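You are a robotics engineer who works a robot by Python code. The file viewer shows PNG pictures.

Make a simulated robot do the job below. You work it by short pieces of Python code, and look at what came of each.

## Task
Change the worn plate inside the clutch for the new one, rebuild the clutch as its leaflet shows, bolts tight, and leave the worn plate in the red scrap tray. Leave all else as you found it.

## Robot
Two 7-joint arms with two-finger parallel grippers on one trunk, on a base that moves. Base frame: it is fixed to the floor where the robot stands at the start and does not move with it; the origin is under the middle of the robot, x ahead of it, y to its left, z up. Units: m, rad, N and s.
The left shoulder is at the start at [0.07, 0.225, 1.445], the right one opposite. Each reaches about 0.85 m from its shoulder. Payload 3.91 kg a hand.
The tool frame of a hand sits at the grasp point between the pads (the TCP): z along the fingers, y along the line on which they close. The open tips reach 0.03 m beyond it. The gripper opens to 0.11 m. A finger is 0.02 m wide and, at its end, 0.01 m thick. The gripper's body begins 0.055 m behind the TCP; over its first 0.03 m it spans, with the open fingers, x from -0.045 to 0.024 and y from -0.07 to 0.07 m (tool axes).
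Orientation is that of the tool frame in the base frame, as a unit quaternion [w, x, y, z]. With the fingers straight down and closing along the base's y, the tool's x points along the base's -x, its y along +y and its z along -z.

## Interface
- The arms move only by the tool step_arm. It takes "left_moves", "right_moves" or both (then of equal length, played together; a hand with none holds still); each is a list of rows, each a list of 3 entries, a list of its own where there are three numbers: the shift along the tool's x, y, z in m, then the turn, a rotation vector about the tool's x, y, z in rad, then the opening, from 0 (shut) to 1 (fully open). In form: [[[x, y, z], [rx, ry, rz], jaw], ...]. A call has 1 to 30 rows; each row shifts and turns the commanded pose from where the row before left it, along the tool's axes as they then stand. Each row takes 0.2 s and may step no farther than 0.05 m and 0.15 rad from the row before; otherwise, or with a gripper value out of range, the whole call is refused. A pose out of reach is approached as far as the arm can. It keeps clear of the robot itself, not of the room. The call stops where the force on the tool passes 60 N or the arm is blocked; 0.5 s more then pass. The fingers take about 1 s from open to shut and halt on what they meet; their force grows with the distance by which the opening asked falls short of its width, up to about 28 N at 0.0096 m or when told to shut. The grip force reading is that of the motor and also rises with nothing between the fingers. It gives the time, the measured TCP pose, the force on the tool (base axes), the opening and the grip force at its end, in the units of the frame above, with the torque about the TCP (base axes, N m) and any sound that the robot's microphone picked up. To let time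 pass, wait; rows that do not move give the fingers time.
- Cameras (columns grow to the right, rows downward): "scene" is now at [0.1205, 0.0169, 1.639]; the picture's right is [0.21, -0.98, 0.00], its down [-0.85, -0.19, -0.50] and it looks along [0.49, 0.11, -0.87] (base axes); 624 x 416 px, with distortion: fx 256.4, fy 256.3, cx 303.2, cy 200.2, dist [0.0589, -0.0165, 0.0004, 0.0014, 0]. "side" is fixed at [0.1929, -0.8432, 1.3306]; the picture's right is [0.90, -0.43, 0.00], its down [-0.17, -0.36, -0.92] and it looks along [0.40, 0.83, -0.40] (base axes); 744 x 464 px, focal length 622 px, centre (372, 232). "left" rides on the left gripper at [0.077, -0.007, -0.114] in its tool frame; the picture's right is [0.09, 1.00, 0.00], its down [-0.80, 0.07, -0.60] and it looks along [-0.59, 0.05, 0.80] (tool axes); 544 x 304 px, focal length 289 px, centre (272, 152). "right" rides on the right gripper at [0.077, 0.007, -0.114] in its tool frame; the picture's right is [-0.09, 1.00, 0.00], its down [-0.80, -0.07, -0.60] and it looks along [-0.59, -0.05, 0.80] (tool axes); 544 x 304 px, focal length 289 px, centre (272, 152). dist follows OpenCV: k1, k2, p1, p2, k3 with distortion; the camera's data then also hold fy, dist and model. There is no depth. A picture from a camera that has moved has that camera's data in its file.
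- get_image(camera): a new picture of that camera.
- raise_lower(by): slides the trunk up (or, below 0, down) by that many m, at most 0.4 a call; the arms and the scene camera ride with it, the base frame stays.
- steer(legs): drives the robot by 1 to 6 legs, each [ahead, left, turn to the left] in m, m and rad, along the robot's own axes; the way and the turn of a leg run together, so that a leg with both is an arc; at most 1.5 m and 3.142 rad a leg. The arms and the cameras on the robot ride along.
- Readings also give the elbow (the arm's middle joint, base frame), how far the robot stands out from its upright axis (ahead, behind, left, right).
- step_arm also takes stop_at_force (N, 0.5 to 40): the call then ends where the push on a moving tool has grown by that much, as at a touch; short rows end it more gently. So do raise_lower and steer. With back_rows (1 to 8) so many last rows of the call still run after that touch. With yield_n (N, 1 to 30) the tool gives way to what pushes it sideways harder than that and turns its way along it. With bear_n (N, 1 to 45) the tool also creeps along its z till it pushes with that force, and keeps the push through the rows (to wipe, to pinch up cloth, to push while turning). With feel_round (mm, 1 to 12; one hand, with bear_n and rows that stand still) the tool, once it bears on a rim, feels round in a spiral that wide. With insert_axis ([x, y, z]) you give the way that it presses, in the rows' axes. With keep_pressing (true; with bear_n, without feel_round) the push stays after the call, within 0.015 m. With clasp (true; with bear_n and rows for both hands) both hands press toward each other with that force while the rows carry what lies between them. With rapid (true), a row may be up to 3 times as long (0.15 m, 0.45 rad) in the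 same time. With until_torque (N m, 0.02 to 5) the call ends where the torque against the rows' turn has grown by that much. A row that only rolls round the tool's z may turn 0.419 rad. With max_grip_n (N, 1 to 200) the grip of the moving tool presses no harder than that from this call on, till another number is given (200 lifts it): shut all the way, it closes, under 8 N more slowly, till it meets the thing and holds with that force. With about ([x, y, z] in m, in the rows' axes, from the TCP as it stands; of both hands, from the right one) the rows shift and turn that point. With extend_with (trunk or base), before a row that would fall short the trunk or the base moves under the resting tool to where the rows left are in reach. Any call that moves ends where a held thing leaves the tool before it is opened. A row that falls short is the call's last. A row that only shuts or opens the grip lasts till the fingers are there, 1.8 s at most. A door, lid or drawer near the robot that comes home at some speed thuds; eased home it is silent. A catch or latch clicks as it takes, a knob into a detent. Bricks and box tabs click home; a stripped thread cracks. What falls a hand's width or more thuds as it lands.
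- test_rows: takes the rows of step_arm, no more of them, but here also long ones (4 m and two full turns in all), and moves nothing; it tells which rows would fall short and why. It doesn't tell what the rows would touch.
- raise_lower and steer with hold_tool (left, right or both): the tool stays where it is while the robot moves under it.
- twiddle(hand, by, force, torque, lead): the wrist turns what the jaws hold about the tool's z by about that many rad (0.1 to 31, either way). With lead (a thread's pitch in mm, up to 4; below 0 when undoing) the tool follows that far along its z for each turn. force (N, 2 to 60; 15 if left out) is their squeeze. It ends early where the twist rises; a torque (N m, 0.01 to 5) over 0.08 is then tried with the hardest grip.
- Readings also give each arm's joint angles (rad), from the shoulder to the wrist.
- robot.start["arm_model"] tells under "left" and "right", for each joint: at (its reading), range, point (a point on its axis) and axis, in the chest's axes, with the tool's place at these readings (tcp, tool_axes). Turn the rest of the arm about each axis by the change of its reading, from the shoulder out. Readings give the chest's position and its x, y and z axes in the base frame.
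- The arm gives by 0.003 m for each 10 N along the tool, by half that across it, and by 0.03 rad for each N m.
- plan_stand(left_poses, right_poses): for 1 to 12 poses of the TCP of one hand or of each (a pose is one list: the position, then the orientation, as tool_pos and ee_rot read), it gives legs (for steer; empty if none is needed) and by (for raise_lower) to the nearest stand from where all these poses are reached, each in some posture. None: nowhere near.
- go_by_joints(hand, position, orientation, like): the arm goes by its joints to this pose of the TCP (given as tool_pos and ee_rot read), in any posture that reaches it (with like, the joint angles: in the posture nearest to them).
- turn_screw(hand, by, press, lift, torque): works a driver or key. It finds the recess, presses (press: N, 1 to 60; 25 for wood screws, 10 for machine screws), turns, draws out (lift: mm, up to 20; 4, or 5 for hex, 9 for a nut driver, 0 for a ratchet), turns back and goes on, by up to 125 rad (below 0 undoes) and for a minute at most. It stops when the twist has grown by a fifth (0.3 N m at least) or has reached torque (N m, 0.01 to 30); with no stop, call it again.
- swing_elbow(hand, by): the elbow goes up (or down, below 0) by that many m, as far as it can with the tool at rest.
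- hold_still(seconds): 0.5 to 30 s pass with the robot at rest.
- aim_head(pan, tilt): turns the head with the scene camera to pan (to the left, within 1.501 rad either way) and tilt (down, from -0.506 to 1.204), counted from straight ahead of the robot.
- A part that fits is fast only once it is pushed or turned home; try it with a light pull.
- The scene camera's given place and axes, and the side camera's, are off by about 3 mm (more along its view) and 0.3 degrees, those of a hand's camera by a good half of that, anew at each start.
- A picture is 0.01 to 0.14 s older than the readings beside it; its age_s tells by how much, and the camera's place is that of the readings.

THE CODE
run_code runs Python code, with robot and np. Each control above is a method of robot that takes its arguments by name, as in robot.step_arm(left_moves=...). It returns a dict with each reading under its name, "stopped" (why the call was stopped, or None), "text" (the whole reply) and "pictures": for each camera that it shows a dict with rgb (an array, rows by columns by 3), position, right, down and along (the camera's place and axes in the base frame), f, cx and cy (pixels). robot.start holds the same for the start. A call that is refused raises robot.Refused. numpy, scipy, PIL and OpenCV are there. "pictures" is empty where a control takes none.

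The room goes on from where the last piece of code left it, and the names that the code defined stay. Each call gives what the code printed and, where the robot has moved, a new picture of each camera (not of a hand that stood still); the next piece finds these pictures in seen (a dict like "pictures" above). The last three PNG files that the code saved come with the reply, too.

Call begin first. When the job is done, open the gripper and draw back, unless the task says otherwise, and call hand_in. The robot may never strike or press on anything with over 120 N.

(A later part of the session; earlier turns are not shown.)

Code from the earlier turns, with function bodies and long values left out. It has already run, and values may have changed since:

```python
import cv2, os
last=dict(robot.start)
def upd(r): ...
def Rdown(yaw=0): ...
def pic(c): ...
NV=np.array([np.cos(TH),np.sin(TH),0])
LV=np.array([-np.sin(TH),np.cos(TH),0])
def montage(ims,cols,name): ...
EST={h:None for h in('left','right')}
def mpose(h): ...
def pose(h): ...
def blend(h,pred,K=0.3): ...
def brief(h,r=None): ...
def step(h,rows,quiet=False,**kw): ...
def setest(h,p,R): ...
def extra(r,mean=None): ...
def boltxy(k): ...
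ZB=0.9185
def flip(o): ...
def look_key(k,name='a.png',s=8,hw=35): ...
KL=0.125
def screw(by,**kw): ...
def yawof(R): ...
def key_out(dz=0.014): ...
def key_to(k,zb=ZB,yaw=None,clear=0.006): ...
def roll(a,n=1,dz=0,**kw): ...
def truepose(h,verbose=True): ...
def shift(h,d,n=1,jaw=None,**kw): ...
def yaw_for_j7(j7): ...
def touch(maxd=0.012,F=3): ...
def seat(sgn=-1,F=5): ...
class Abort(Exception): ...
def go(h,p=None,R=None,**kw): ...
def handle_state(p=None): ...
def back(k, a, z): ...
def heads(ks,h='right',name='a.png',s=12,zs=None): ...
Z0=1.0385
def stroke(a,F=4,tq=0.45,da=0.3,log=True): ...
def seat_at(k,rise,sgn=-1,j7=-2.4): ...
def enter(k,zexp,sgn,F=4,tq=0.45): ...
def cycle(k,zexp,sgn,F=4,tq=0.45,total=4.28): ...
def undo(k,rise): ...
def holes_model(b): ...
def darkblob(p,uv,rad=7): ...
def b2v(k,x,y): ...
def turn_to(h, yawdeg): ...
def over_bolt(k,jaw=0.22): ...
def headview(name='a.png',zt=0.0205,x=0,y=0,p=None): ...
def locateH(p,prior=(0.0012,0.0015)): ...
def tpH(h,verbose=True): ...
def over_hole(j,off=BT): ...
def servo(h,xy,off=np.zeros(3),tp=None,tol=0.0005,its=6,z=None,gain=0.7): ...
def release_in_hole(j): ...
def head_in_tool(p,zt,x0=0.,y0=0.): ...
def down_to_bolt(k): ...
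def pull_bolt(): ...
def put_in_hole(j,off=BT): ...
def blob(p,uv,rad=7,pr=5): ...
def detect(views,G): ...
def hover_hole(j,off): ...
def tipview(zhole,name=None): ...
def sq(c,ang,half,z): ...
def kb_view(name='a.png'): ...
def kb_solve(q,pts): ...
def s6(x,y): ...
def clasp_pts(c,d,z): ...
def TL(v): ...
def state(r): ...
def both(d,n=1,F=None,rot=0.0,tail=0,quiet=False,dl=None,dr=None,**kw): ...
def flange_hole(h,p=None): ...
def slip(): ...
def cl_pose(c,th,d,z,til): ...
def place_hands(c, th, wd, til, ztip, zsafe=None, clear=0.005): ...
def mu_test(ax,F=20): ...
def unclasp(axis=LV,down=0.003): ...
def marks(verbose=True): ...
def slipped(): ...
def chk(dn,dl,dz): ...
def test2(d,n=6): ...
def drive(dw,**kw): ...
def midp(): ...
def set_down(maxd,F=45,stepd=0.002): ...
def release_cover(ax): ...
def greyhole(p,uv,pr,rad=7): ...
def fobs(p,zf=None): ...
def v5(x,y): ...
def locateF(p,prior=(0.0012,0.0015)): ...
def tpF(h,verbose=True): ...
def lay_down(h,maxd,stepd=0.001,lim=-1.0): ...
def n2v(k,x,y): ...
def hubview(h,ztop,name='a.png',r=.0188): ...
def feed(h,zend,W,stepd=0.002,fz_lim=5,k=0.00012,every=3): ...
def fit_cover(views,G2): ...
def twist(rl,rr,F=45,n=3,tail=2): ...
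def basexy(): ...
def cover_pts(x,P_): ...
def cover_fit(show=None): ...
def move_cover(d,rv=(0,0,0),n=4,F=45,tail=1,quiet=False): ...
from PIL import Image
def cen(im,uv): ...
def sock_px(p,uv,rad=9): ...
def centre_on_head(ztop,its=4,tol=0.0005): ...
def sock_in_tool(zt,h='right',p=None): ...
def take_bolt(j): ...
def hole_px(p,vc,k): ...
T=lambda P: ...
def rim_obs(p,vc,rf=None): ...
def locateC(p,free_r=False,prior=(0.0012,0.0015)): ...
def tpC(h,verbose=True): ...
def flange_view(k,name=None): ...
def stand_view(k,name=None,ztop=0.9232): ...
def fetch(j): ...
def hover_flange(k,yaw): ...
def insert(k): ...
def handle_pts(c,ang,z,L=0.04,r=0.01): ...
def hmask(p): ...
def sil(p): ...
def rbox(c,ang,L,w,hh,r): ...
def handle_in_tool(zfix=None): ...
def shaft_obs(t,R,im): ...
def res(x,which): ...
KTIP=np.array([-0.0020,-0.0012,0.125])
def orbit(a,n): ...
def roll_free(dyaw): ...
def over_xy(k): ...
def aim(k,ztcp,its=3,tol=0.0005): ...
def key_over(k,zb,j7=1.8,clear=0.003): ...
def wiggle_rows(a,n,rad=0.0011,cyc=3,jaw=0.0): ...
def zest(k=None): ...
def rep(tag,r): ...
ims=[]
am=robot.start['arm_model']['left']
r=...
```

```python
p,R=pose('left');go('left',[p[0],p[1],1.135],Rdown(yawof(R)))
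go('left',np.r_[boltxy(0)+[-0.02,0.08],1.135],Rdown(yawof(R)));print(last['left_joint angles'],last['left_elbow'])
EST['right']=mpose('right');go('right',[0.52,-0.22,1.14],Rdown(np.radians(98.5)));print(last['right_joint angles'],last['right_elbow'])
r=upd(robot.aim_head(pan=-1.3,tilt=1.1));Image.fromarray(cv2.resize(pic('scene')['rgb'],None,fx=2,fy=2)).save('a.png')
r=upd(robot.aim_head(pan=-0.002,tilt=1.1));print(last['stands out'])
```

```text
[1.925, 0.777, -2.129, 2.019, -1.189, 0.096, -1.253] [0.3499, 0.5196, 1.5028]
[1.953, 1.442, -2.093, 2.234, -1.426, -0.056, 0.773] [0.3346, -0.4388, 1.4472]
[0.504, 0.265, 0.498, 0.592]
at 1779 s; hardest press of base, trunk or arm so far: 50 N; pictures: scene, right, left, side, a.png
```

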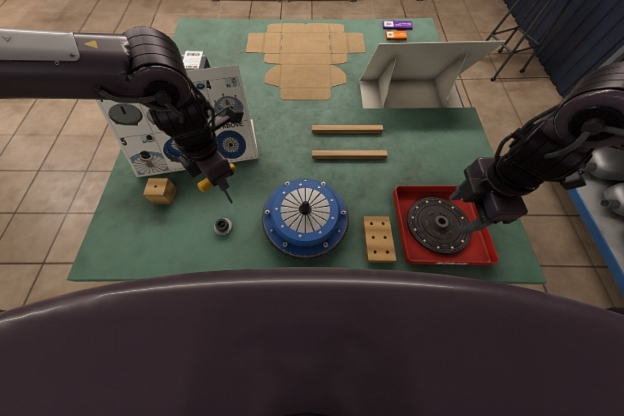

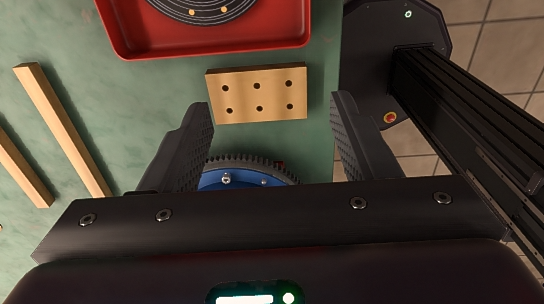

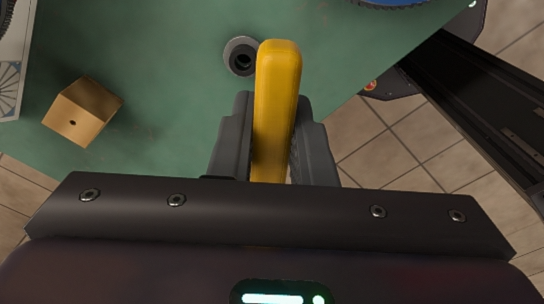

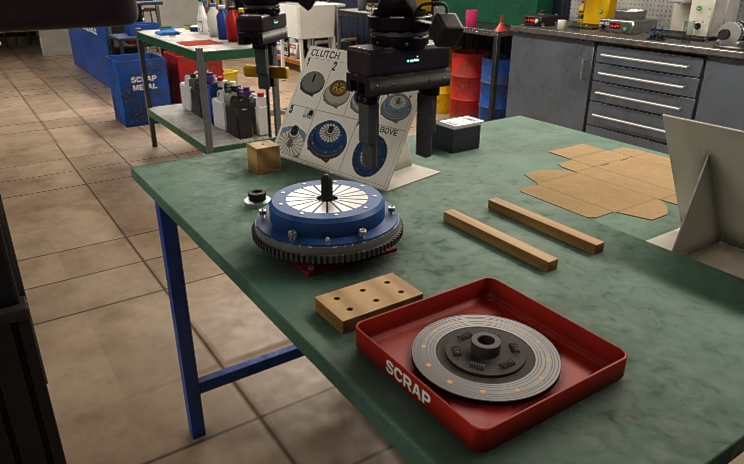

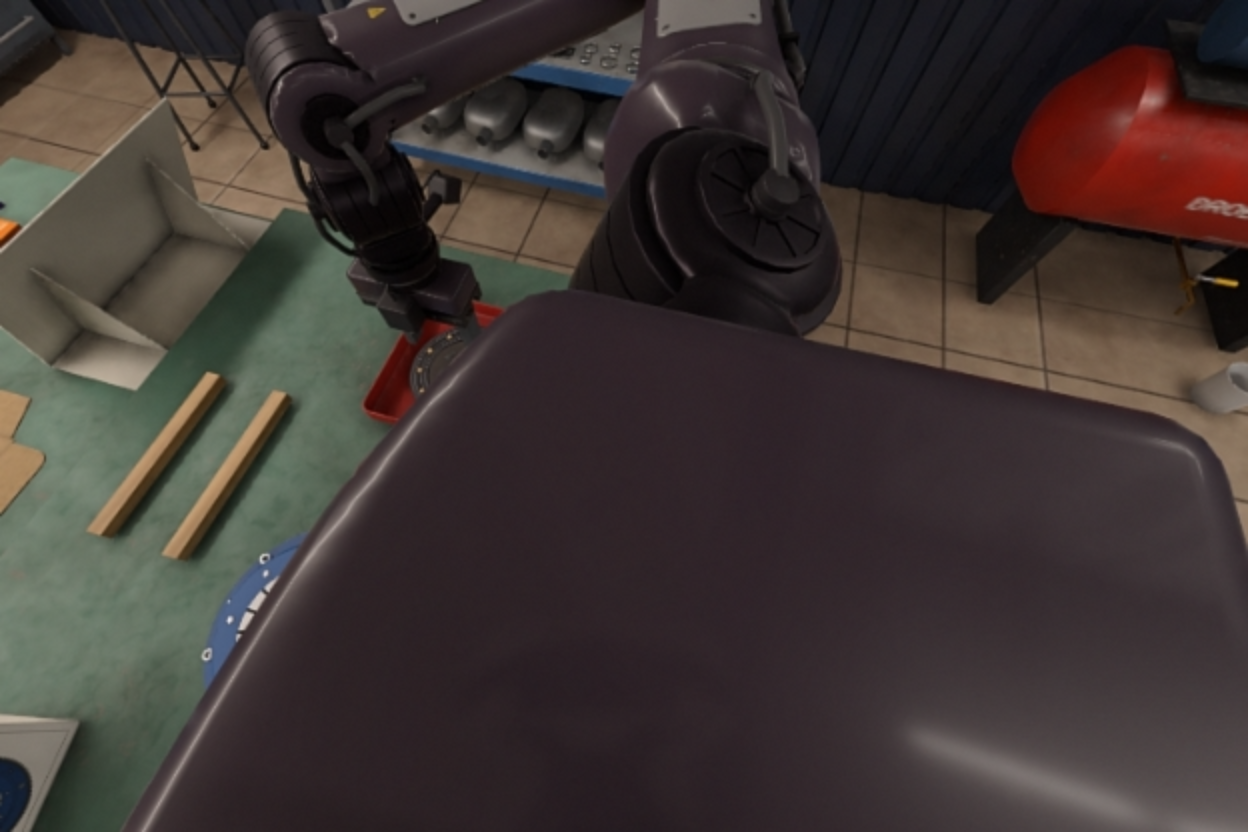

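```python
r=drive(-0.22*LV[:2]-0.03*NV[:2])
STANDB=list(last['robot x, y, heading'])
for h in EST: EST[h]=mpose(h)
key_over(3,0.9232);print(last['left_elbow'])
```

```text
base [0.1368, -0.1676, 0.152]
t 1781.0 mid [ 0.5217 -0.1811  1.1372] L-R(n,l,z) [ 0.0803  0.5241 -0.0033] tiltL [-0.001 -0.002] tiltR [0.    0.003] w 0.0174 0.066
   FL [-0.3  0.3 -1. ] FR [-0.3  0.3 -0.2] TL [-0.01 -0.01  0.03] TR [-0.   -0.01  0.  ] 
   >> hardest press of base, trunk or arm so far: 50 N | stops so far: 1
  over 3 2:[ 0.9 -0.6 -2.1] 2:[ 0.4  0.  -0.5] [1.534, 0.475, -1.904, 1.648, -1.227, -0.059, 1.731]
[0.4245, 0.2281, 1.4143]
at 1789 s; hardest press of base, trunk or arm so far: 50 N; pictures: scene, right, left, side
```

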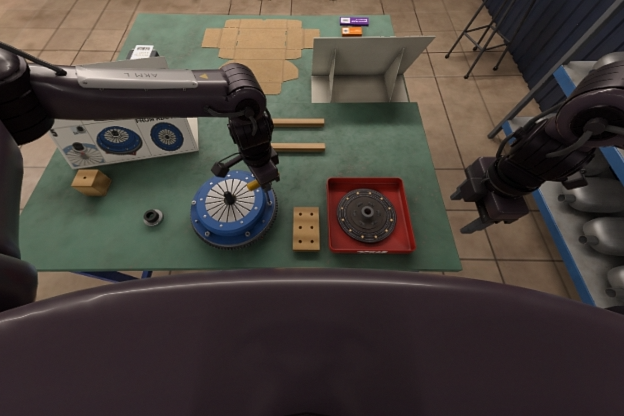

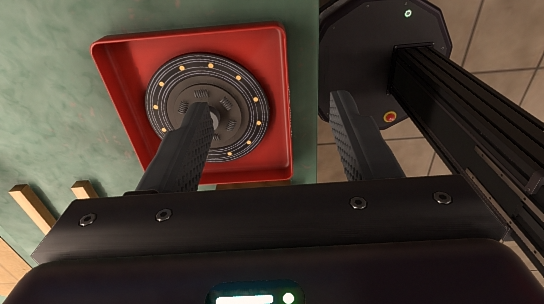

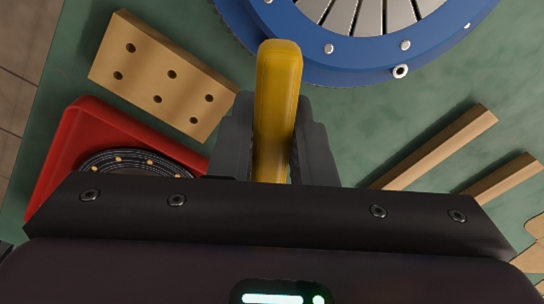

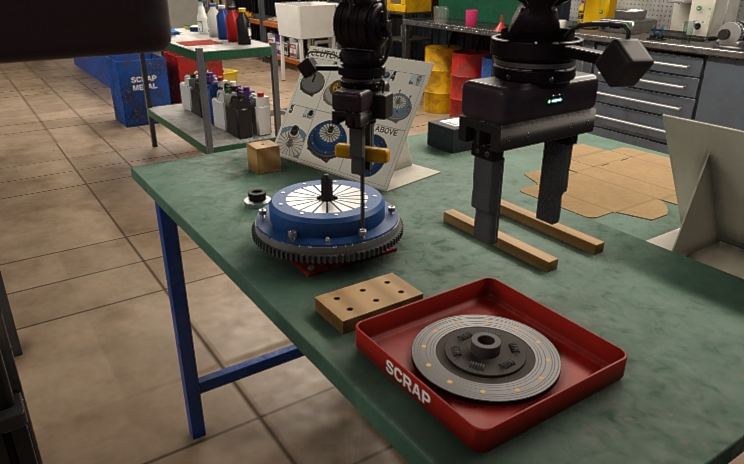

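```python
def guard(r):
    j=last['left_joint angles']
    if 'leant' in r['text'] or 'blocked' in (r['stopped'] or '') or 'out of reach' in r['text'] or j[1]<0.05: print(j);raise Abort('posture')
def extra(r,mean=None):
    keys=('time','left_tool','left_ee','left_f','left_g','left_j','left_e','right_tool','right_ee','right_f','right_g','right_j','right_e','trunk travel','robot x','stands out','chest','head pan','left joints allow','right joints allow','hardest press of base, trunk or arm so far: 50 N','stops so far: 1')
    o=[l for l in r['text'].split('\n') if l.strip() and not l.startswith(keys) and not (r.get('stopped') and l.strip()==r['stopped'].strip())]
    if o: print('   >>',' | '.join(o))
def rep(tag,r):
    z,nr=zest();print('  ',tag,'rise %.1f (%d) meas %.1f'%((z-Z0)*1e3,nr,(last['left_tool_pos'][2]-Z0)*1e3),'F',last['left_force'],'T',last['left_ft_torque'],'w',last['left_gripper_width'],np.round(last['left_joint angles'],2),r['stopped'] or '');extra(r);guard(r);return z
shift('left',[0,0,-0.003],quiet=True)
r=step('left',orbit(0.1,5),bear_n=4,until_torque=0.15,quiet=True);z=rep('press',r);used=0.1
if z>Z0+0.0072:
    r=step('left',wiggle_rows(1.15,24,cyc=4),bear_n=4,until_torque=0.15,quiet=True);z=rep('wiggle',r);used+=1.15
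if z<Z0+0.0072:
    while used<4.27:
        a=min(1.05,4.28-used)
        r=step('left',orbit(a,4),bear_n=5,until_torque=0.15,quiet=True);z=rep('turn',r);used+=a
        if r['stopped']: break
```

```text
press rise 8.3 (2) meas 8.4 F [-1.4, 0.4, 3.7] T [0.06, 0.18, -0.01] w 0.0174 [ 1.53  0.47 -1.92  1.64 -1.21 -0.05  1.62] 
   wiggle rise 4.3 (2) meas 4.5 F [-2.1, -0.3, 3.7] T [-0.01, 0.21, 0.01] w 0.0174 [ 1.62  0.42 -2.06  1.64 -1.11  0.03  0.52] 
   turn rise 3.5 (5) meas 4.4 F [-1.3, 2.2, 4.0] T [0.21, 0.15, 0.02] w 0.0174 [ 1.72  0.36 -2.2   1.66 -0.99  0.1  -0.45] 
   turn rise 3.2 (3) meas 3.9 F [0.2, 1.4, 3.9] T [0.15, 0.07, 0.04] w 0.0174 [ 1.83  0.28 -2.37  1.7  -0.83  0.17 -1.41] 
   turn rise 3.8 (3) meas 4.8 F [0.8, 0.3, 4.1] T [0.08, -0.02, -0.03] w 0.0174 [ 1.93  0.18 -2.52  1.73 -0.66  0.23 -2.23]
at 1800 s; hardest press of base, trunk or arm so far: 50 N; pictures: scene, left, side
```

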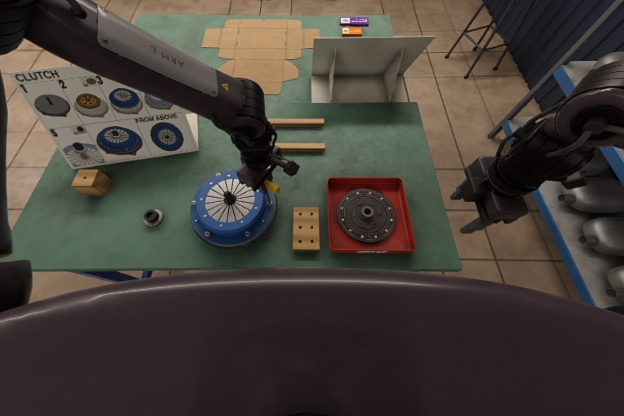

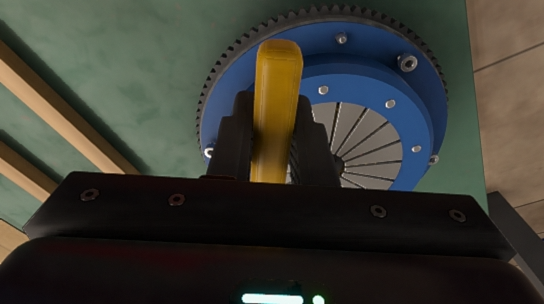

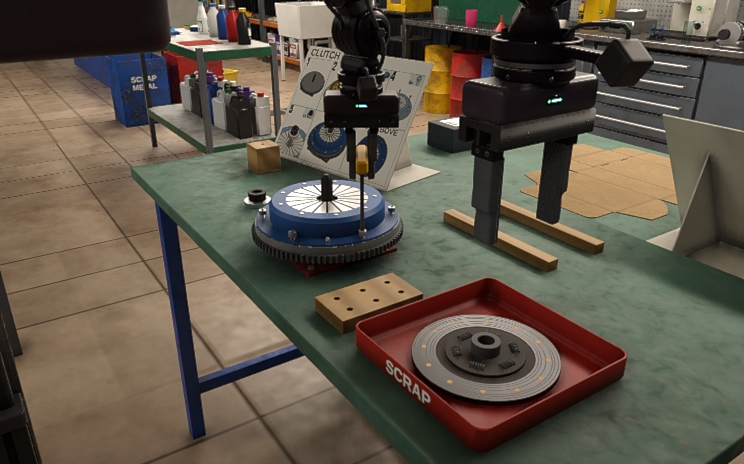

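```python
def elbow_ok():
    j=last['left_joint angles']
    if j[4]>-1.28:
        by=-min(0.08,(j[4]+1.36)*0.17)
        r=upd(robot.swing_elbow(hand='left',by=float(by)));guard(r);blend('left',pose('left'),0.3)
def back(k,a,z):
    key_out(0.009);r=roll_free(a);guard(r);elbow_ok()
    xy,R=over_xy(k);go('left',np.r_[xy,z+0.0075],R)
    t,R,n,w=truepose('left',False)
    if n<2: t,R,n,w=tpC('left',False)
    e=boltxy(k)-(t+R@KTIP)[:2]
    if n>=2 and np.linalg.norm(e)<0.004:
        setest('left',t,pose('left')[1]);shift('left',np.r_[e*0.8,z+0.004-t[2]],quiet=True)
    else: shift('left',[0,0,-0.0035],quiet=True)
    return e
def stroke(k,zexp,tq=0.10,total=4.28,F=5):
    r=step('left',orbit(0.1,5),bear_n=4,until_torque=tq,quiet=True);guard(r);used=0.1;z,nr=zest();log='%.1f'%((z-Z0)*1e3)
    if z>zexp+0.002 and not r['stopped']:
        r=step('left',wiggle_rows(1.15,24,cyc=4),bear_n=4,until_torque=tq,quiet=True);guard(r);used+=1.15;z,nr=zest();log+=' w %.1f'%((z-Z0)*1e3)
    if z>zexp+0.0025 and not r['stopped']:
        print('  miss',log);return None,used,r
    if not r['stopped']:
        a=total-used;r=step('left',orbit(a,int(np.ceil(a/0.25))),bear_n=F,until_torque=tq,quiet=True);guard(r);z2,nr=zest();used=total
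    else: z2=z
    print('  bolt',k,log,'-> %.1f (%d)'%((z2-Z0)*1e3,nr),'F',last['left_force'],'Tz',last['left_ft_torque'][2],np.round(last['left_joint angles'],2),(r['stopped'] or '')[:90]);extra(r)
    return z2,used,r
def run_down(k,z,first=True,n=9):
    miss=0
    for it in range(n):
        zn,a,r=stroke(k,z)
        if r['stopped']: return zn
        if zn is None:
            miss+=1
            if miss>3: raise Abort('misses')
        else: z=zn
        back(k,a,z)
    raise Abort('no stop')
back(3,4.28,Z0+0.0035);print(np.round(last['left_joint angles'],2))
z3=run_down(3,Z0+0.0035,n=7)
```

```text
[ 1.47  0.5  -1.8   1.63 -1.29 -0.1   1.69]
  bolt 3 4.5 -> 3.4 (3) F [-1.7, -0.8, 4.8] Tz 0.02 [ 1.86  0.29 -2.38  1.72 -0.81  0.18 -2.34] 
  bolt 3 3.5 -> 2.2 (3) F [-0.1, -0.5, 4.8] Tz 0.03 [ 1.87  0.28 -2.39  1.73 -0.81  0.18 -2.33] 
  bolt 3 2.1 -> 2.2 (3) F [-0.4, 0.6, 5.1] Tz 0.01 [ 1.88  0.27 -2.4   1.73 -0.79  0.18 -2.32] 
  bolt 3 6.1 w 4.6 -> 0.7 (3) F [1.2, -0.4, 4.6] Tz 0.03 [ 1.87  0.27 -2.4   1.72 -0.8   0.18 -2.33] 
left t 1863.2 p [0.5755 0.0036 1.0391] est [0.5755 0.0036 1.0391] tilt [ 0.003 -0.002] yaw 113.7 F [0.1, 0.0, 0.3] T [-0.06, 0.01, 0.0] w 0.0174 ff 27.9 stop: stopped in row 15 (left hand): the torque grew by the amount asked; the commanded pose is now the measured one
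  bolt 3 0.9 -> -0.0 (3) F [0.1, 0.0, 0.3] Tz 0.0 [ 1.79  0.35 -2.26  1.71 -0.94  0.12 -1.56] stopped in row 15 (left hand): the torque grew by the amount asked; the commanded pose is
at 1863 s; hardest press of base, trunk or arm so far: 50 N; pictures: scene, left, side
```

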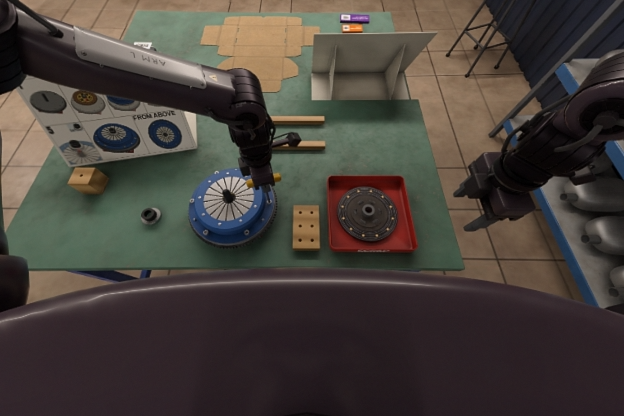

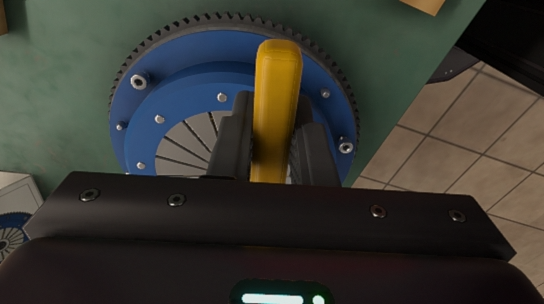

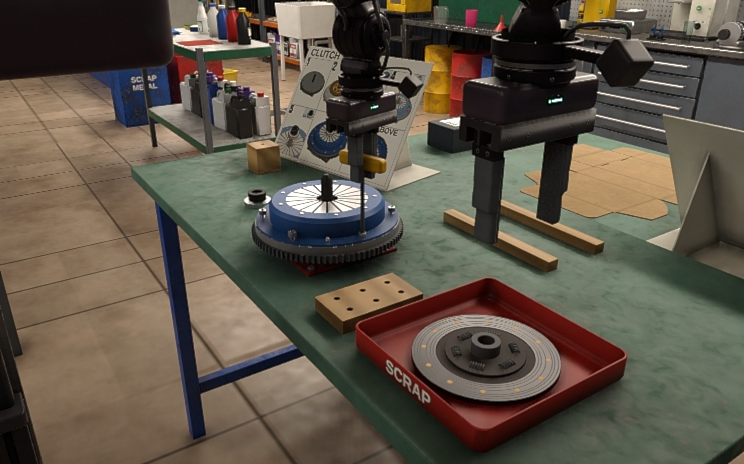

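```python
print(last['chest position'],last['right_tool_pos'])
def snug(k):
    key_out(0.012)
    key_over(k,0.9232,j7=1.9);elbow_ok();print('  ',aim(k,0.9232+KL+0.003),np.round(last['left_joint angles'],2))
    shift('left',[0,0,-0.003],quiet=True)
    z=run_down(k,Z0+0.0047,n=10)
    print('snug',k,'rise %.1f'%((z-Z0)*1e3),'chest',last['chest position'][2],'right',last['right_tool_pos'])
    return z
z0=snug(0)
```

```text
[0.138, -0.1658, 1.4197] [0.5211, -0.4432, 1.1401]
  over 0 7:[ 0.4  1.3 -3.1] 7:[0.3 0.3 0.3] [1.543, 1.054, -1.909, 1.679, -1.208, -0.056, 1.829]
   7:[ 0.4 -0.1  0.6] [ 1.38  1.08 -1.68  1.67 -1.3  -0.12  1.79]
  bolt 0 7.1 w 4.9 -> 4.1 (2) F [0.3, 0.3, 3.1] Tz 0.04 [ 1.57  1.04 -1.98  1.69 -1.16 -0.05 -2.43] 
  miss 8.7 w 8.6
  bolt 0 9.1 w 3.6 -> 3.1 (2) F [-0.6, 0.0, 2.6] Tz -0.01 [ 1.48  1.04 -1.88  1.65 -1.19 -0.07 -2.47] 
  bolt 0 3.2 -> 2.7 (2) F [0.7, -1.3, 3.5] Tz -0.02 [ 1.37  1.06 -1.73  1.64 -1.23 -0.12 -2.5 ] 
  bolt 0 3.6 -> 2.1 (2) F [0.9, 0.2, 3.1] Tz 0.01 [ 1.38  1.05 -1.75  1.64 -1.23 -0.12 -2.5 ] 
  bolt 0 3.6 -> 1.3 (2) F [1.7, 0.2, 3.7] Tz 0.01 [ 1.41  1.04 -1.79  1.64 -1.21 -0.11 -2.49] 
  miss 6.0 w 5.6
left t 1969.7 p [0.5429 0.2286 1.039 ] est [0.5429 0.2286 1.039 ] tilt [0.003 0.001] yaw 115.2 F [-0.2, -0.3, -0.5] T [0.03, 0.03, -0.02] w 0.0174 ff 27.7 stop: stopped in row 13 (left hand): the torque grew by the amount asked; the commanded pose is now the measured one
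  bolt 0 4.0 w 0.7 -> 0.4 (2) F [-0.2, -0.3, -0.5] Tz -0.02 [ 1.38  1.05 -1.76  1.64 -1.23 -0.12 -2.27] stopped in row 13 (left hand): the torque grew by the amount asked; the commanded pose is 
snug 0 rise 0.4 chest 1.4364 right [0.5206, -0.4427, 1.1395]
at 1970 s; hardest press of base, trunk or arm so far: 50 N; pictures: scene, left, side
```

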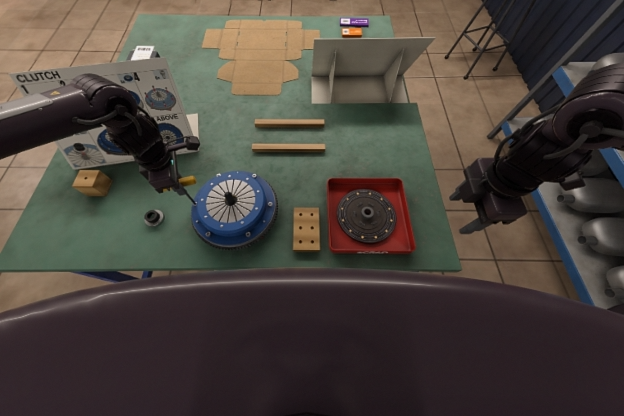

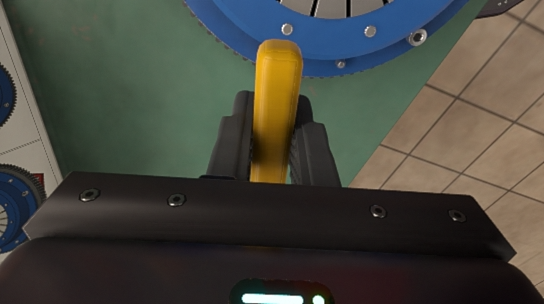

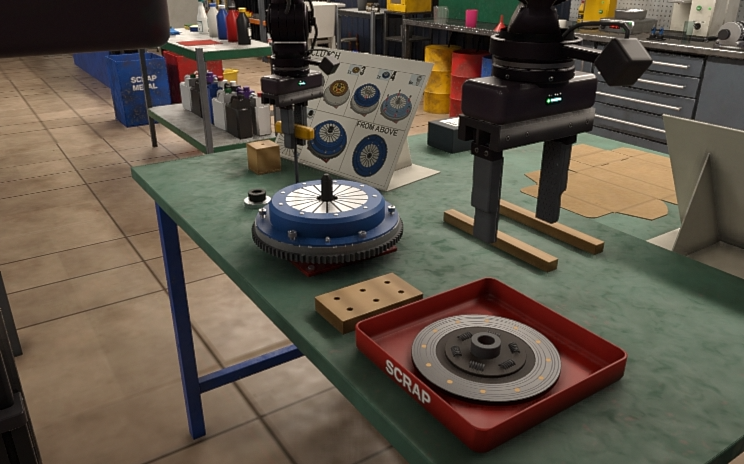

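```python
z4=snug(4)
```

```text
over 4 2:[ 1.7 -1.  -3.2] 2:[ 0.5 -0.7 -1.6] 2:[-0.4  1.1  0.7] [1.517, 0.431, -1.908, 1.229, -1.21, 0.068, 1.813]
   2:[-0.1  0.7  0.8] 2:[-0.1  0.   0.1] [ 1.43  0.45 -1.75  1.2  -1.29 -0.04  1.74]
  bolt 4 10.2 w 5.2 -> 3.8 (4) F [-0.9, 0.1, 4.1] Tz 0.02 [ 1.82  0.2  -2.57  1.33 -0.68  0.44 -2.07] 
  miss 9.7 w 8.0
  bolt 4 8.9 w 4.0 -> 3.1 (4) F [-0.8, -0.6, 3.2] Tz 0.02 [ 1.79  0.23 -2.52  1.33 -0.73  0.4  -2.12] 
  bolt 4 3.3 -> 2.5 (4) F [0.1, -0.3, 4.0] Tz 0.01 [ 1.79  0.25 -2.49  1.34 -0.74  0.39 -2.14] 
  bolt 4 4.2 -> 1.7 (4) F [0.0, -1.1, 3.9] Tz 0.0 [ 1.79  0.25 -2.49  1.33 -0.75  0.4  -2.15] 
  miss 6.9 w 6.4
  bolt 4 5.1 w 1.3 -> 0.7 (4) F [0.0, -0.2, 2.5] Tz 0.03 [ 1.81  0.24 -2.51  1.34 -0.74  0.4  -2.13] 
  bolt 4 0.4 -> 0.4 (4) F [0.6, -1.2, 2.6] Tz 0.05 [ 1.8   0.25 -2.49  1.34 -0.75  0.39 -2.14] 
left t 2087.6 p [0.6656 0.0782 1.0387] est [0.6656 0.0782 1.0387] tilt [-0.005 -0.011] yaw -45.5 F [-1.2, -1.2, -1.4] T [-0.12, 0.11, -0.06] w 0.0174 ff 28.1 stop: stopped in row 3 (left hand): the torque grew by the amount asked; the commanded pose is now the measured one
  bolt 4 1.2 -> 0.5 (2) F [-1.2, -1.2, -1.4] Tz -0.06 [ 1.46  0.44 -1.83  1.19 -1.25  0.03  1.39] stopped in row 3 (left hand): the torque grew by the amount asked; the commanded pose is n
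snug 4 rise 0.5 chest 1.4318 right [0.5222, -0.4436, 1.1392]
at 2088 s; hardest press of base, trunk or arm so far: 50 N; pictures: scene, left, side
```

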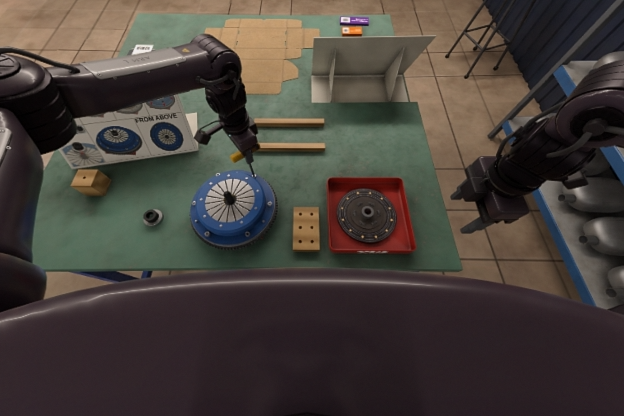

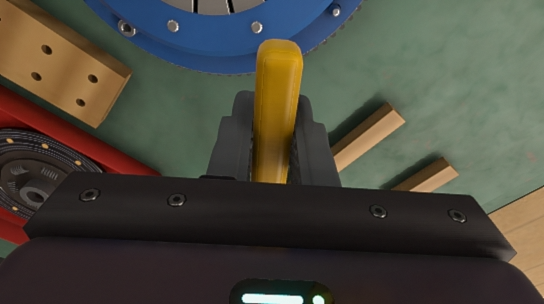

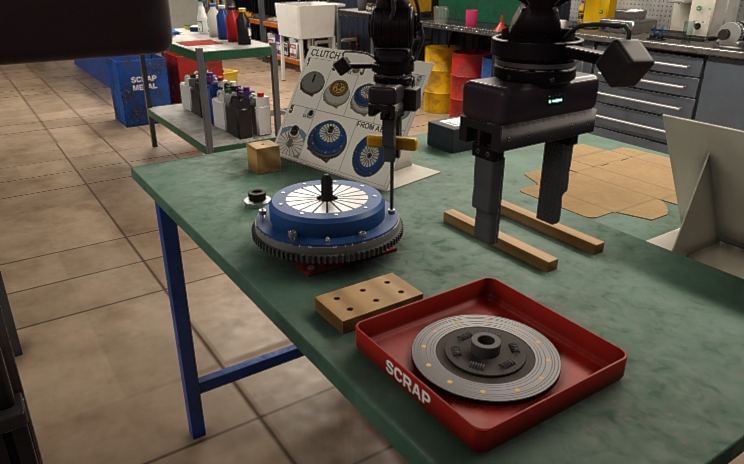

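```python
z1=snug(1)
z5=snug(5)
```

```text
over 1 2:[-0.5  0.2 -2.8] 2:[ 0.9 -0.2 -0.8] 2:[-0.3 -0.1  0.3] [1.567, 1.145, -2.025, 2.079, -1.164, -0.225, 1.843]
   2:[-0.4 -0.   0.4] [ 1.33  1.18 -1.74  2.07 -1.26 -0.27  1.81]
  bolt 1 7.8 w 5.2 -> 3.7 (4) F [-0.1, 1.7, 4.3] Tz -0.04 [ 1.4   1.15 -1.86  2.06 -1.2  -0.28 -2.46] 
  bolt 1 4.2 -> 1.8 (3) F [0.4, -0.3, 3.8] Tz -0.02 [ 1.23  1.17 -1.66  2.04 -1.25 -0.3  -2.49] 
  bolt 1 3.2 -> 1.8 (4) F [1.2, -0.6, 3.6] Tz 0.0 [ 1.12  1.17 -1.54  2.03 -1.28 -0.33 -2.52] 
  bolt 1 2.4 -> 1.6 (4) F [0.9, -1.0, 3.4] Tz 0.0 [ 1.08  1.17 -1.5   2.03 -1.3  -0.34 -2.52] 
  bolt 1 1.6 -> -1.1 (4) F [1.1, -0.5, 5.1] Tz 0.03 [ 1.11  1.17 -1.54  2.04 -1.28 -0.34 -2.52] 
  bolt 1 0.8 -> -0.7 (3) F [-0.7, 1.2, 6.4] Tz 0.03 [ 1.08  1.16 -1.5   2.03 -1.3  -0.34 -2.52] 
left t 2179.6 p [0.4549 0.1595 1.0378] est [0.4549 0.1595 1.0378] tilt [-0.007  0.002] yaw -137.5 F [-0.9, -0.1, 0.0] T [-0.07, 0.03, -0.06] w 0.0174 ff 27.6 stop: stopped in row 5 (left hand): the torque grew by the amount asked; the commanded pose is now the measured one
  bolt 1 5.0 w 0.4 -> 0.0 (5) F [-0.9, -0.1, 0.0] Tz -0.06 [ 1.02  1.15 -1.41  2.01 -1.34 -0.35 -0.18] stopped in row 5 (left hand): the torque grew by the amount asked; the commanded pose is n
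snug 1 rise 0.0 chest 1.4411 right [0.5217, -0.4437, 1.1395]
  over 5 3:[ 2.7  0.5 -4. ] 3:[ 0.2 -0.7  0.2] 3:[ 0.2 -0.2  0.7] [1.496, 0.665, -1.868, 1.223, -1.227, 0.058, 1.808]
   3:[ 0.  -0.2 -0.1] [ 1.41  0.68 -1.71  1.2  -1.3  -0.03  1.76]
  bolt 5 9.1 w 4.3 -> 4.1 (5) F [-0.9, 0.2, 4.1] Tz 0.03 [ 1.78  0.5  -2.46  1.32 -0.83  0.36 -2.18] 
  miss 8.3 w 8.1
  bolt 5 8.9 w 3.3 -> 3.6 (5) F [-0.1, -0.2, 7.0] Tz -0.02 [ 1.72  0.55 -2.34  1.29 -0.92  0.3  -2.26] 
  miss 8.2 w 6.5
  bolt 5 5.8 w 2.8 -> 2.0 (5) F [-0.1, 0.5, 4.4] Tz 0.0 [ 1.7   0.57 -2.29  1.29 -0.95  0.27 -2.29] 
  miss 7.2 w 6.9
  bolt 5 6.1 w 1.8 -> 1.5 (5) F [-0.4, 0.6, 4.4] Tz 0.03 [ 1.72  0.56 -2.34  1.3  -0.92  0.29 -2.27] 
  bolt 5 1.6 -> 0.1 (5) F [0.5, -0.5, 4.4] Tz 0.02 [ 1.71  0.56 -2.32  1.29 -0.93  0.29 -2.28] 
  bolt 5 5.0 w 1.5 -> -0.6 (5) F [0.9, -1.0, 3.2] Tz 0.02 [ 1.71  0.55 -2.34  1.29 -0.92  0.28 -2.27] 
left t 2317.9 p [0.65   0.1894 1.0379] est [0.65   0.1894 1.0379] tilt [-0.008 -0.003] yaw -90.2 F [-0.6, -0.2, -0.8] T [-0.1, 0.08, -0.01] w 0.0174 ff 28.3 stop: stopped in row 7 (left hand): the torque grew by the amount asked; the commanded pose is now the measured one
  bolt 5 0.5 -> 0.1 (4) F [-0.6, -0.2, -0.8] Tz -0.01 [ 1.4   0.66 -1.73  1.16 -1.27 -0.02  0.36] stopped in row 7 (left hand): the torque grew by the amount asked; the commanded pose is n
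snug 5 rise 0.1 chest 1.4378 right [0.5209, -0.443, 1.1399]
at 2318 s; hardest press of base, trunk or arm so far: 50 N; pictures: scene, left, side
```

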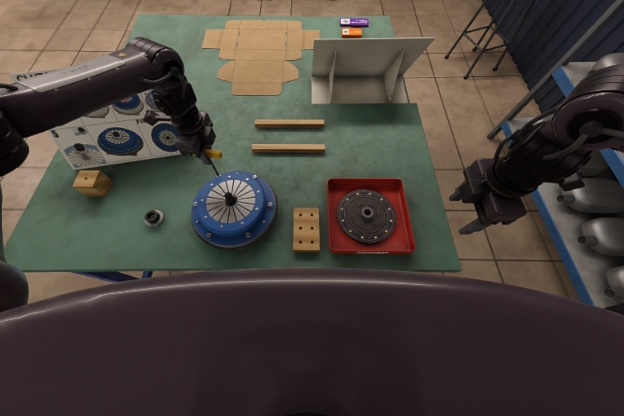

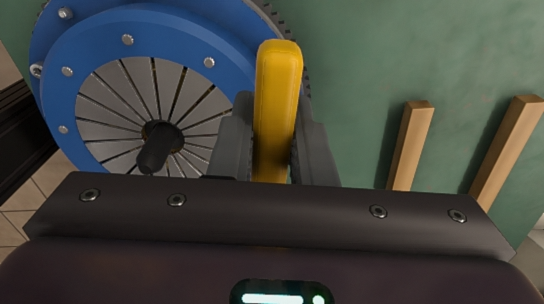

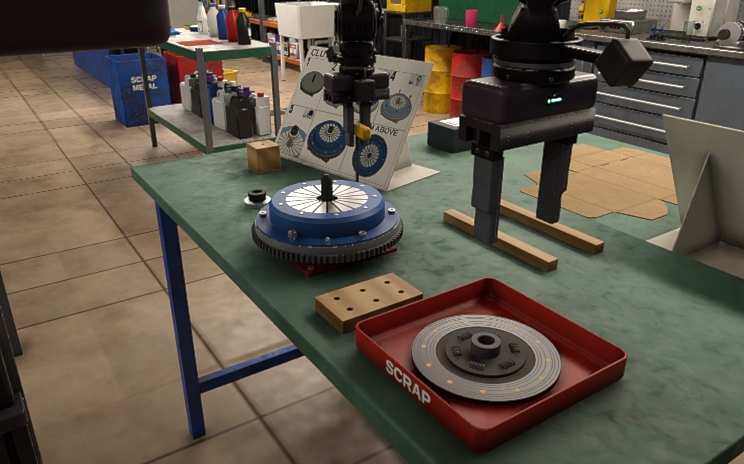

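```python
z2=snug(2)
```

```text
over 2 2:[ 2.1 -0.  -3.3] 2:[-0.1  0.5  0.4] [1.545, 0.757, -2.0, 2.058, -1.178, -0.22, 1.822]
   2:[-0.1 -0.3  0.8] [ 1.42  0.8  -1.84  2.05 -1.28 -0.28  1.79]
  bolt 2 9.7 w 4.4 -> 4.3 (2) F [-1.4, 0.3, 4.8] Tz -0.01 [ 1.67  0.68 -2.17  2.06 -1.05 -0.17 -2.41] 
  bolt 2 6.6 w 3.7 -> 3.3 (2) F [-0.5, 1.2, 4.6] Tz 0.03 [ 1.64  0.7  -2.16  2.06 -1.05 -0.21 -2.43] 
  bolt 2 4.5 -> 2.5 (2) F [0.1, -0.6, 3.7] Tz 0.0 [ 1.63  0.7  -2.14  2.05 -1.06 -0.2  -2.44] 
  bolt 2 4.0 -> 0.8 (2) F [0.7, -0.2, 4.2] Tz 0.03 [ 1.64  0.69 -2.16  2.06 -1.06 -0.2  -2.43] 
  bolt 2 2.5 -> 0.5 (2) F [-0.1, 0.6, 3.4] Tz 0.01 [ 1.61  0.7  -2.14  2.05 -1.06 -0.22 -2.45] 
  bolt 2 2.4 -> -0.4 (2) F [0.6, 0.4, 4.2] Tz 0.05 [ 1.61  0.69 -2.15  2.04 -1.05 -0.22 -2.45] 
left t 2411.6 p [0.4715 0.048  1.039 ] est [0.4715 0.048  1.039 ] tilt [-0.008 -0.006] yaw -102.5 F [0.0, 0.3, -0.4] T [-0.06, 0.07, 0.03] w 0.0174 ff 27.8 stop: stopped in row 5 (left hand): the torque grew by the amount asked; the commanded pose is now the measured one
  bolt 2 -0.5 -> -0.1 (2) F [0.0, 0.3, -0.4] Tz 0.03 [ 1.34  0.79 -1.82  2.   -1.25 -0.3   0.8 ] stopped in row 5 (left hand): the torque grew by the amount asked; the commanded pose is n
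snug 2 rise -0.1 chest 1.4466 right [0.5218, -0.4439, 1.1405]
at 2412 s; hardest press of base, trunk or arm so far: 50 N; pictures: scene, left, side
```

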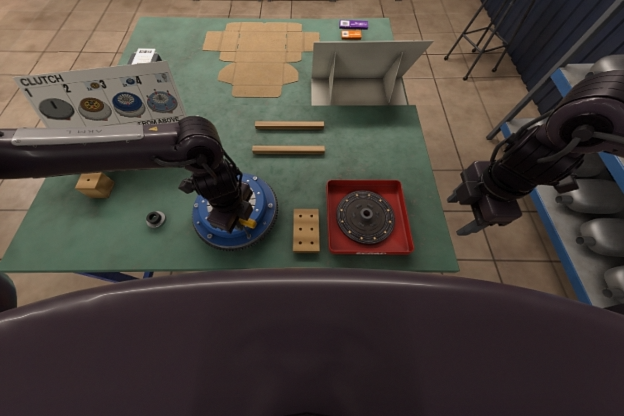

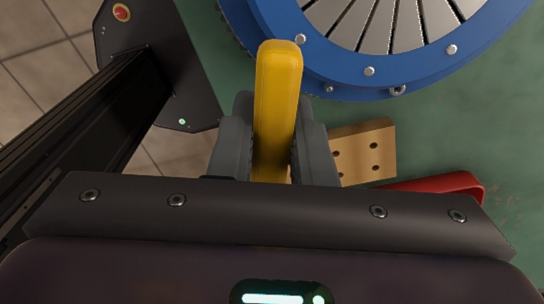

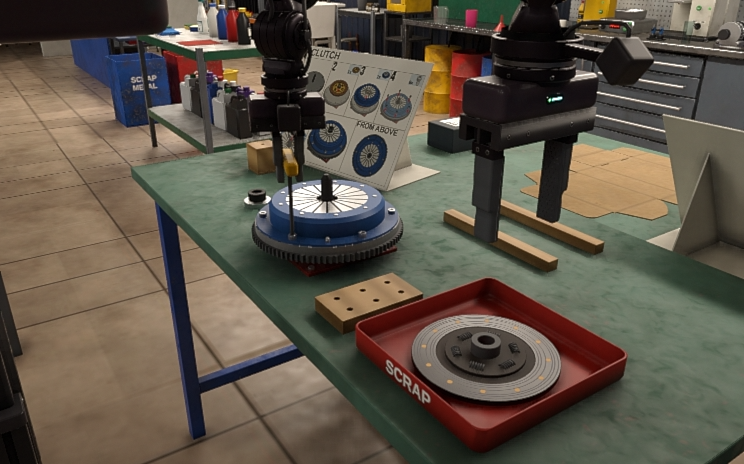

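```python
def tz(): return float(mpose('left')[1][:,2]@np.array(last['left_ft_torque']))*-1
def tighten_steps(target=0.3,maxa=1.6,da=0.08):
    y0=yawof(mpose('left')[1]);log=[];a=0
    while a<maxa:
        r=step('left',orbit(da,2),bear_n=6,quiet=True);guard(r);a+=da
        T=tz();dy=(y0-yawof(mpose('left')[1])+np.pi)%(2*np.pi)-np.pi
        log.append('%.2f:%.2f'%(dy,T));extra(r)
        if r['stopped'] or T>=target or last['left_gripper_width']>0.0205: break
    print('  ',' '.join(log),'w',last['left_gripper_width'],'F',last['left_force'],'rise %.1f'%((last['left_tool_pos'][2]-Z0)*1e3))
    return T
T=tighten_steps(0.28,1.2)
```

```text
0.08:0.02 0.16:0.12 0.23:0.17 0.31:0.19 0.39:0.25 0.47:0.27 0.55:0.30 w 0.0174 F [-1.9, -0.2, 6.9] rise -0.6
at 2417 s; hardest press of base, trunk or arm so far: 50 N; pictures: scene, left, side
```

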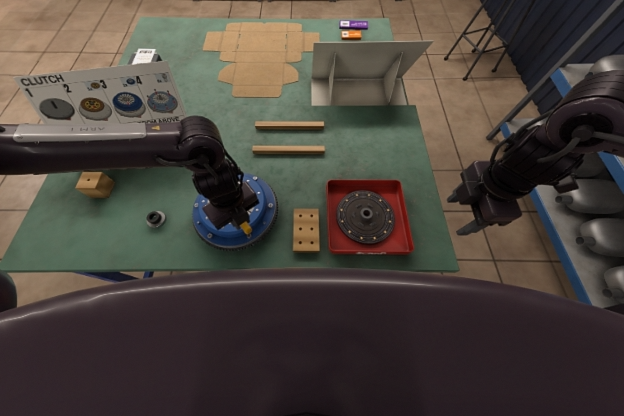

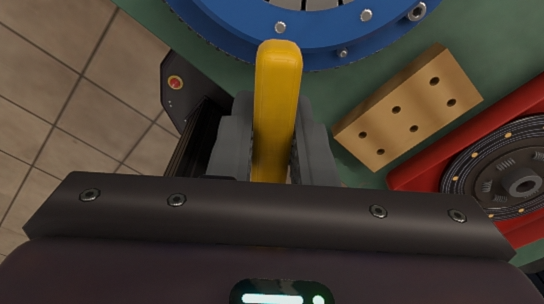

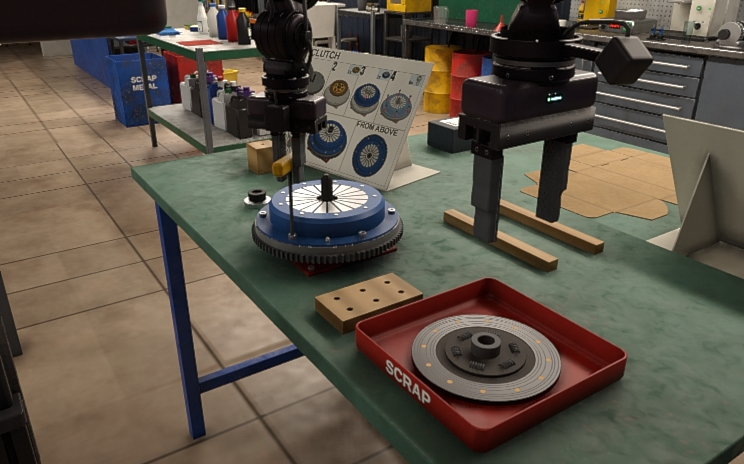

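```python
def tighten_steps(target=0.35,maxa=1.8,da=0.08):
    y0=yawof(mpose('left')[1]);log=[];a=0;Ts=[]
    while a<maxa:
        r=step('left',orbit(da,2),bear_n=6,quiet=True);guard(r);a+=da
        T=tz();Ts.append(T);dy=(y0-yawof(mpose('left')[1])+np.pi)%(2*np.pi)-np.pi
        log.append('%.2f:%.2f'%(dy,T));extra(r)
        if r['stopped'] or last['left_gripper_width']>0.0205: break
        if len(Ts)>=2 and (Ts[-1]+Ts[-2])/2>=target-0.012: break
        if T>=target+0.04: break
        if len(Ts)>=3 and max(Ts)>0.2 and T<max(Ts)-0.12: print('  torque fell');break
    print('  ',' '.join(log),'w',last['left_gripper_width'],'F',last['left_force'],'rise %.1f'%((last['left_tool_pos'][2]-Z0)*1e3))
    return Ts[-1]
def unwind():
    step('left',orbit(-0.10,2),quiet=True);r=key_out(0.012)
    if r['stopped']: raise Abort('key stuck')
def final(k):
    key_over(k,ZB,j7=1.9);elbow_ok();print('  ',aim(k,ZB+KL+0.003),np.round(last['left_joint angles'],2))
    for att in range(5):
        shift('left',[0,0,-0.003],quiet=True)
        r=step('left',orbit(0.06,5),bear_n=4,until_torque=0.1,quiet=True);guard(r);z,nr=zest();used=0.06;log='%.1f'%((z-Z0)*1e3)
        if z>Z0+0.002 and not r['stopped']:
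            r=step('left',wiggle_rows(1.15,24,cyc=4),bear_n=4,until_torque=0.1,quiet=True);guard(r);used+=1.15;z,nr=zest();log+=' w %.1f'%((z-Z0)*1e3)
        print('  enter',k,log,(r['stopped'] or '')[:60])
        if z<Z0+0.002 or r['stopped']: break
        key_out(0.008);roll_free(used);xy,R=over_xy(k);go('left',np.r_[xy,ZB+KL+0.005],R);aim(k,ZB+KL+0.003)
    else: raise Abort('no entry')
    step('left',[[[0,0,0],[0,0,0],0.0]]*4,bear_n=6,quiet=True)
    T=tighten_steps()
    if T<0.3: raise Abort('not tight')
    unwind();return T
TT={}
TT[2]=tighten_steps(0.35,0.24);unwind()
TT[5]=final(5)
```

```text
0.09:0.34 0.16:0.34 w 0.0174 F [-2.6, -1.2, 4.5] rise -0.4
  over 5 3:[ 1.3 -0.4 -2.7] 3:[0.8 0.1 0. ] 3:[ 0.1 -0.1  0.6] [1.485, 0.661, -1.866, 1.218, -1.222, 0.051, 1.784]
   3:[-0.1  0.   0.8] [ 1.38  0.67 -1.69  1.18 -1.3  -0.05  1.72]
  enter 5 4.6 w 3.8 
  enter 5 3.9 w 2.5 
left t 2459.8 p [0.6482 0.1894 1.0398] est [0.6482 0.1894 1.0398] tilt [ 0.001 -0.003] yaw -40.5 F [-0.6, -0.1, -0.8] T [-0.07, -0.03, 0.0] w 0.0174 ff 28.0 stop: stopped in row 11 (left hand): the torque grew by the amount asked; the commanded pose is now the measured one
  enter 5 4.2 w 1.8 stopped in row 11 (left hand): the torque grew by the amount
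   0.06:0.19 0.15:0.26 0.23:0.24 0.31:0.24 0.39:0.27 0.47:0.31 0.55:0.33 0.62:0.33 0.70:0.40 w 0.0173 F [-1.2, -1.8, 4.5] rise 0.6
at 2470 s; hardest press of base, trunk or arm so far: 50 N; pictures: scene, left, side
```

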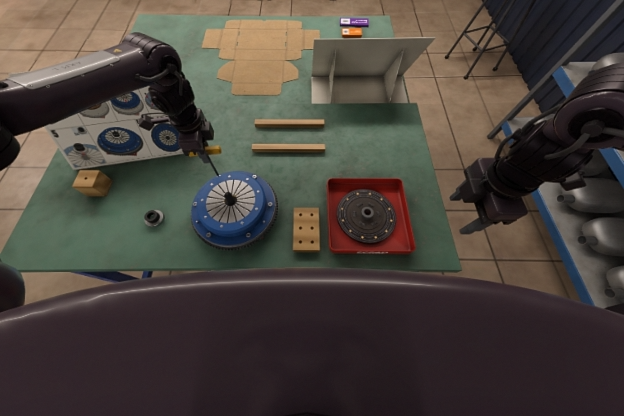

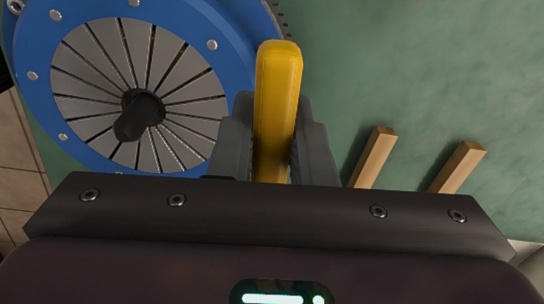

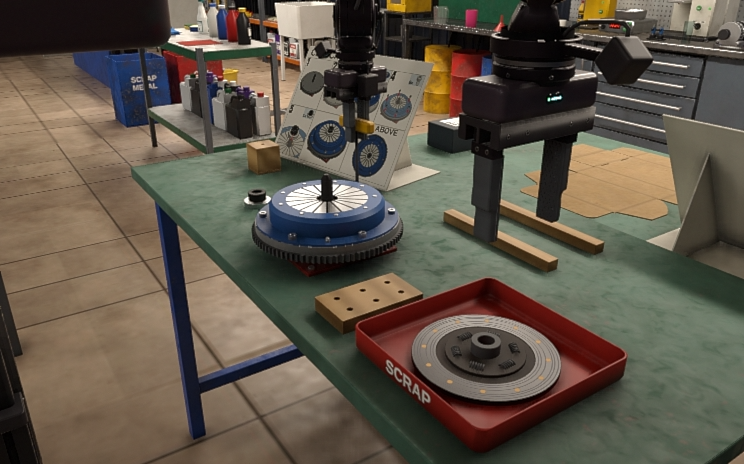

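```python
TT[3]=final(3)
TT[0]=final(0)
```

```text
over 3 3:[ 1.  -0.5 -2.2] 3:[ 0.6  0.  -0.3] 3:[-0.3 -0.7  0.5] [1.466, 0.489, -1.845, 1.623, -1.251, -0.112, 1.784]
   3:[-0.2 -0.8 -0.2] 2:[-0.1  1.2  0.5] 3:[ 0.3 -0.9 -0. ] [ 1.44  0.5  -1.81  1.62 -1.28 -0.13  1.77]
  enter 3 4.3 w 2.3 
left t 2497.7 p [0.5765 0.0054 1.0384] est [0.5765 0.0054 1.0384] tilt [-0.003 -0.   ] yaw -73.0 F [-0.8, 0.5, -0.8] T [-0.04, 0.04, 0.01] w 0.0175 ff 28.0 stop: stopped in row 11 (left hand): the torque grew by the amount asked; the commanded pose is now the measured one
  enter 3 4.2 w -0.4 stopped in row 11 (left hand): the torque grew by the amount
   0.08:0.15 0.15:0.19 0.23:0.23 0.31:0.26 0.39:0.25 0.47:0.27 0.55:0.34 0.62:0.32 0.71:0.40 w 0.0175 F [-2.9, -0.9, 5.4] rise 0.0
  over 0 7:[-0.2 -0.2 -2.3] 7:[ 0.6  0.  -1.2] 6:[0.5 1.  1.2] [1.484, 1.047, -1.873, 1.655, -1.196, -0.075, 1.817]
   7:[1.2 1.4 1.2] 7:[-0.   0.2 -0.3] [ 1.31  1.06 -1.64  1.63 -1.28 -0.14  1.78]
left t 2527.2 p [0.5432 0.2326 1.0388] est [0.5432 0.2326 1.0388] tilt [-0.001 -0.004] yaw -73.4 F [-0.1, 0.1, -1.1] T [0.01, 0.05, 0.01] w 0.0175 ff 27.7 stop: stopped in row 23 (left hand): the torque grew by the amount asked; the commanded pose is now the measured one
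  enter 0 2.4 w -0.2 stopped in row 23 (left hand): the torque grew by the amount
   0.07:0.18 0.15:0.19 0.23:0.22 0.31:0.28 0.39:0.29 0.47:0.32 0.55:0.34 0.62:0.34 w 0.0175 F [-2.3, -0.8, 4.7] rise 0.5
at 2537 s; hardest press of base, trunk or arm so far: 50 N; pictures: scene, left, side
```

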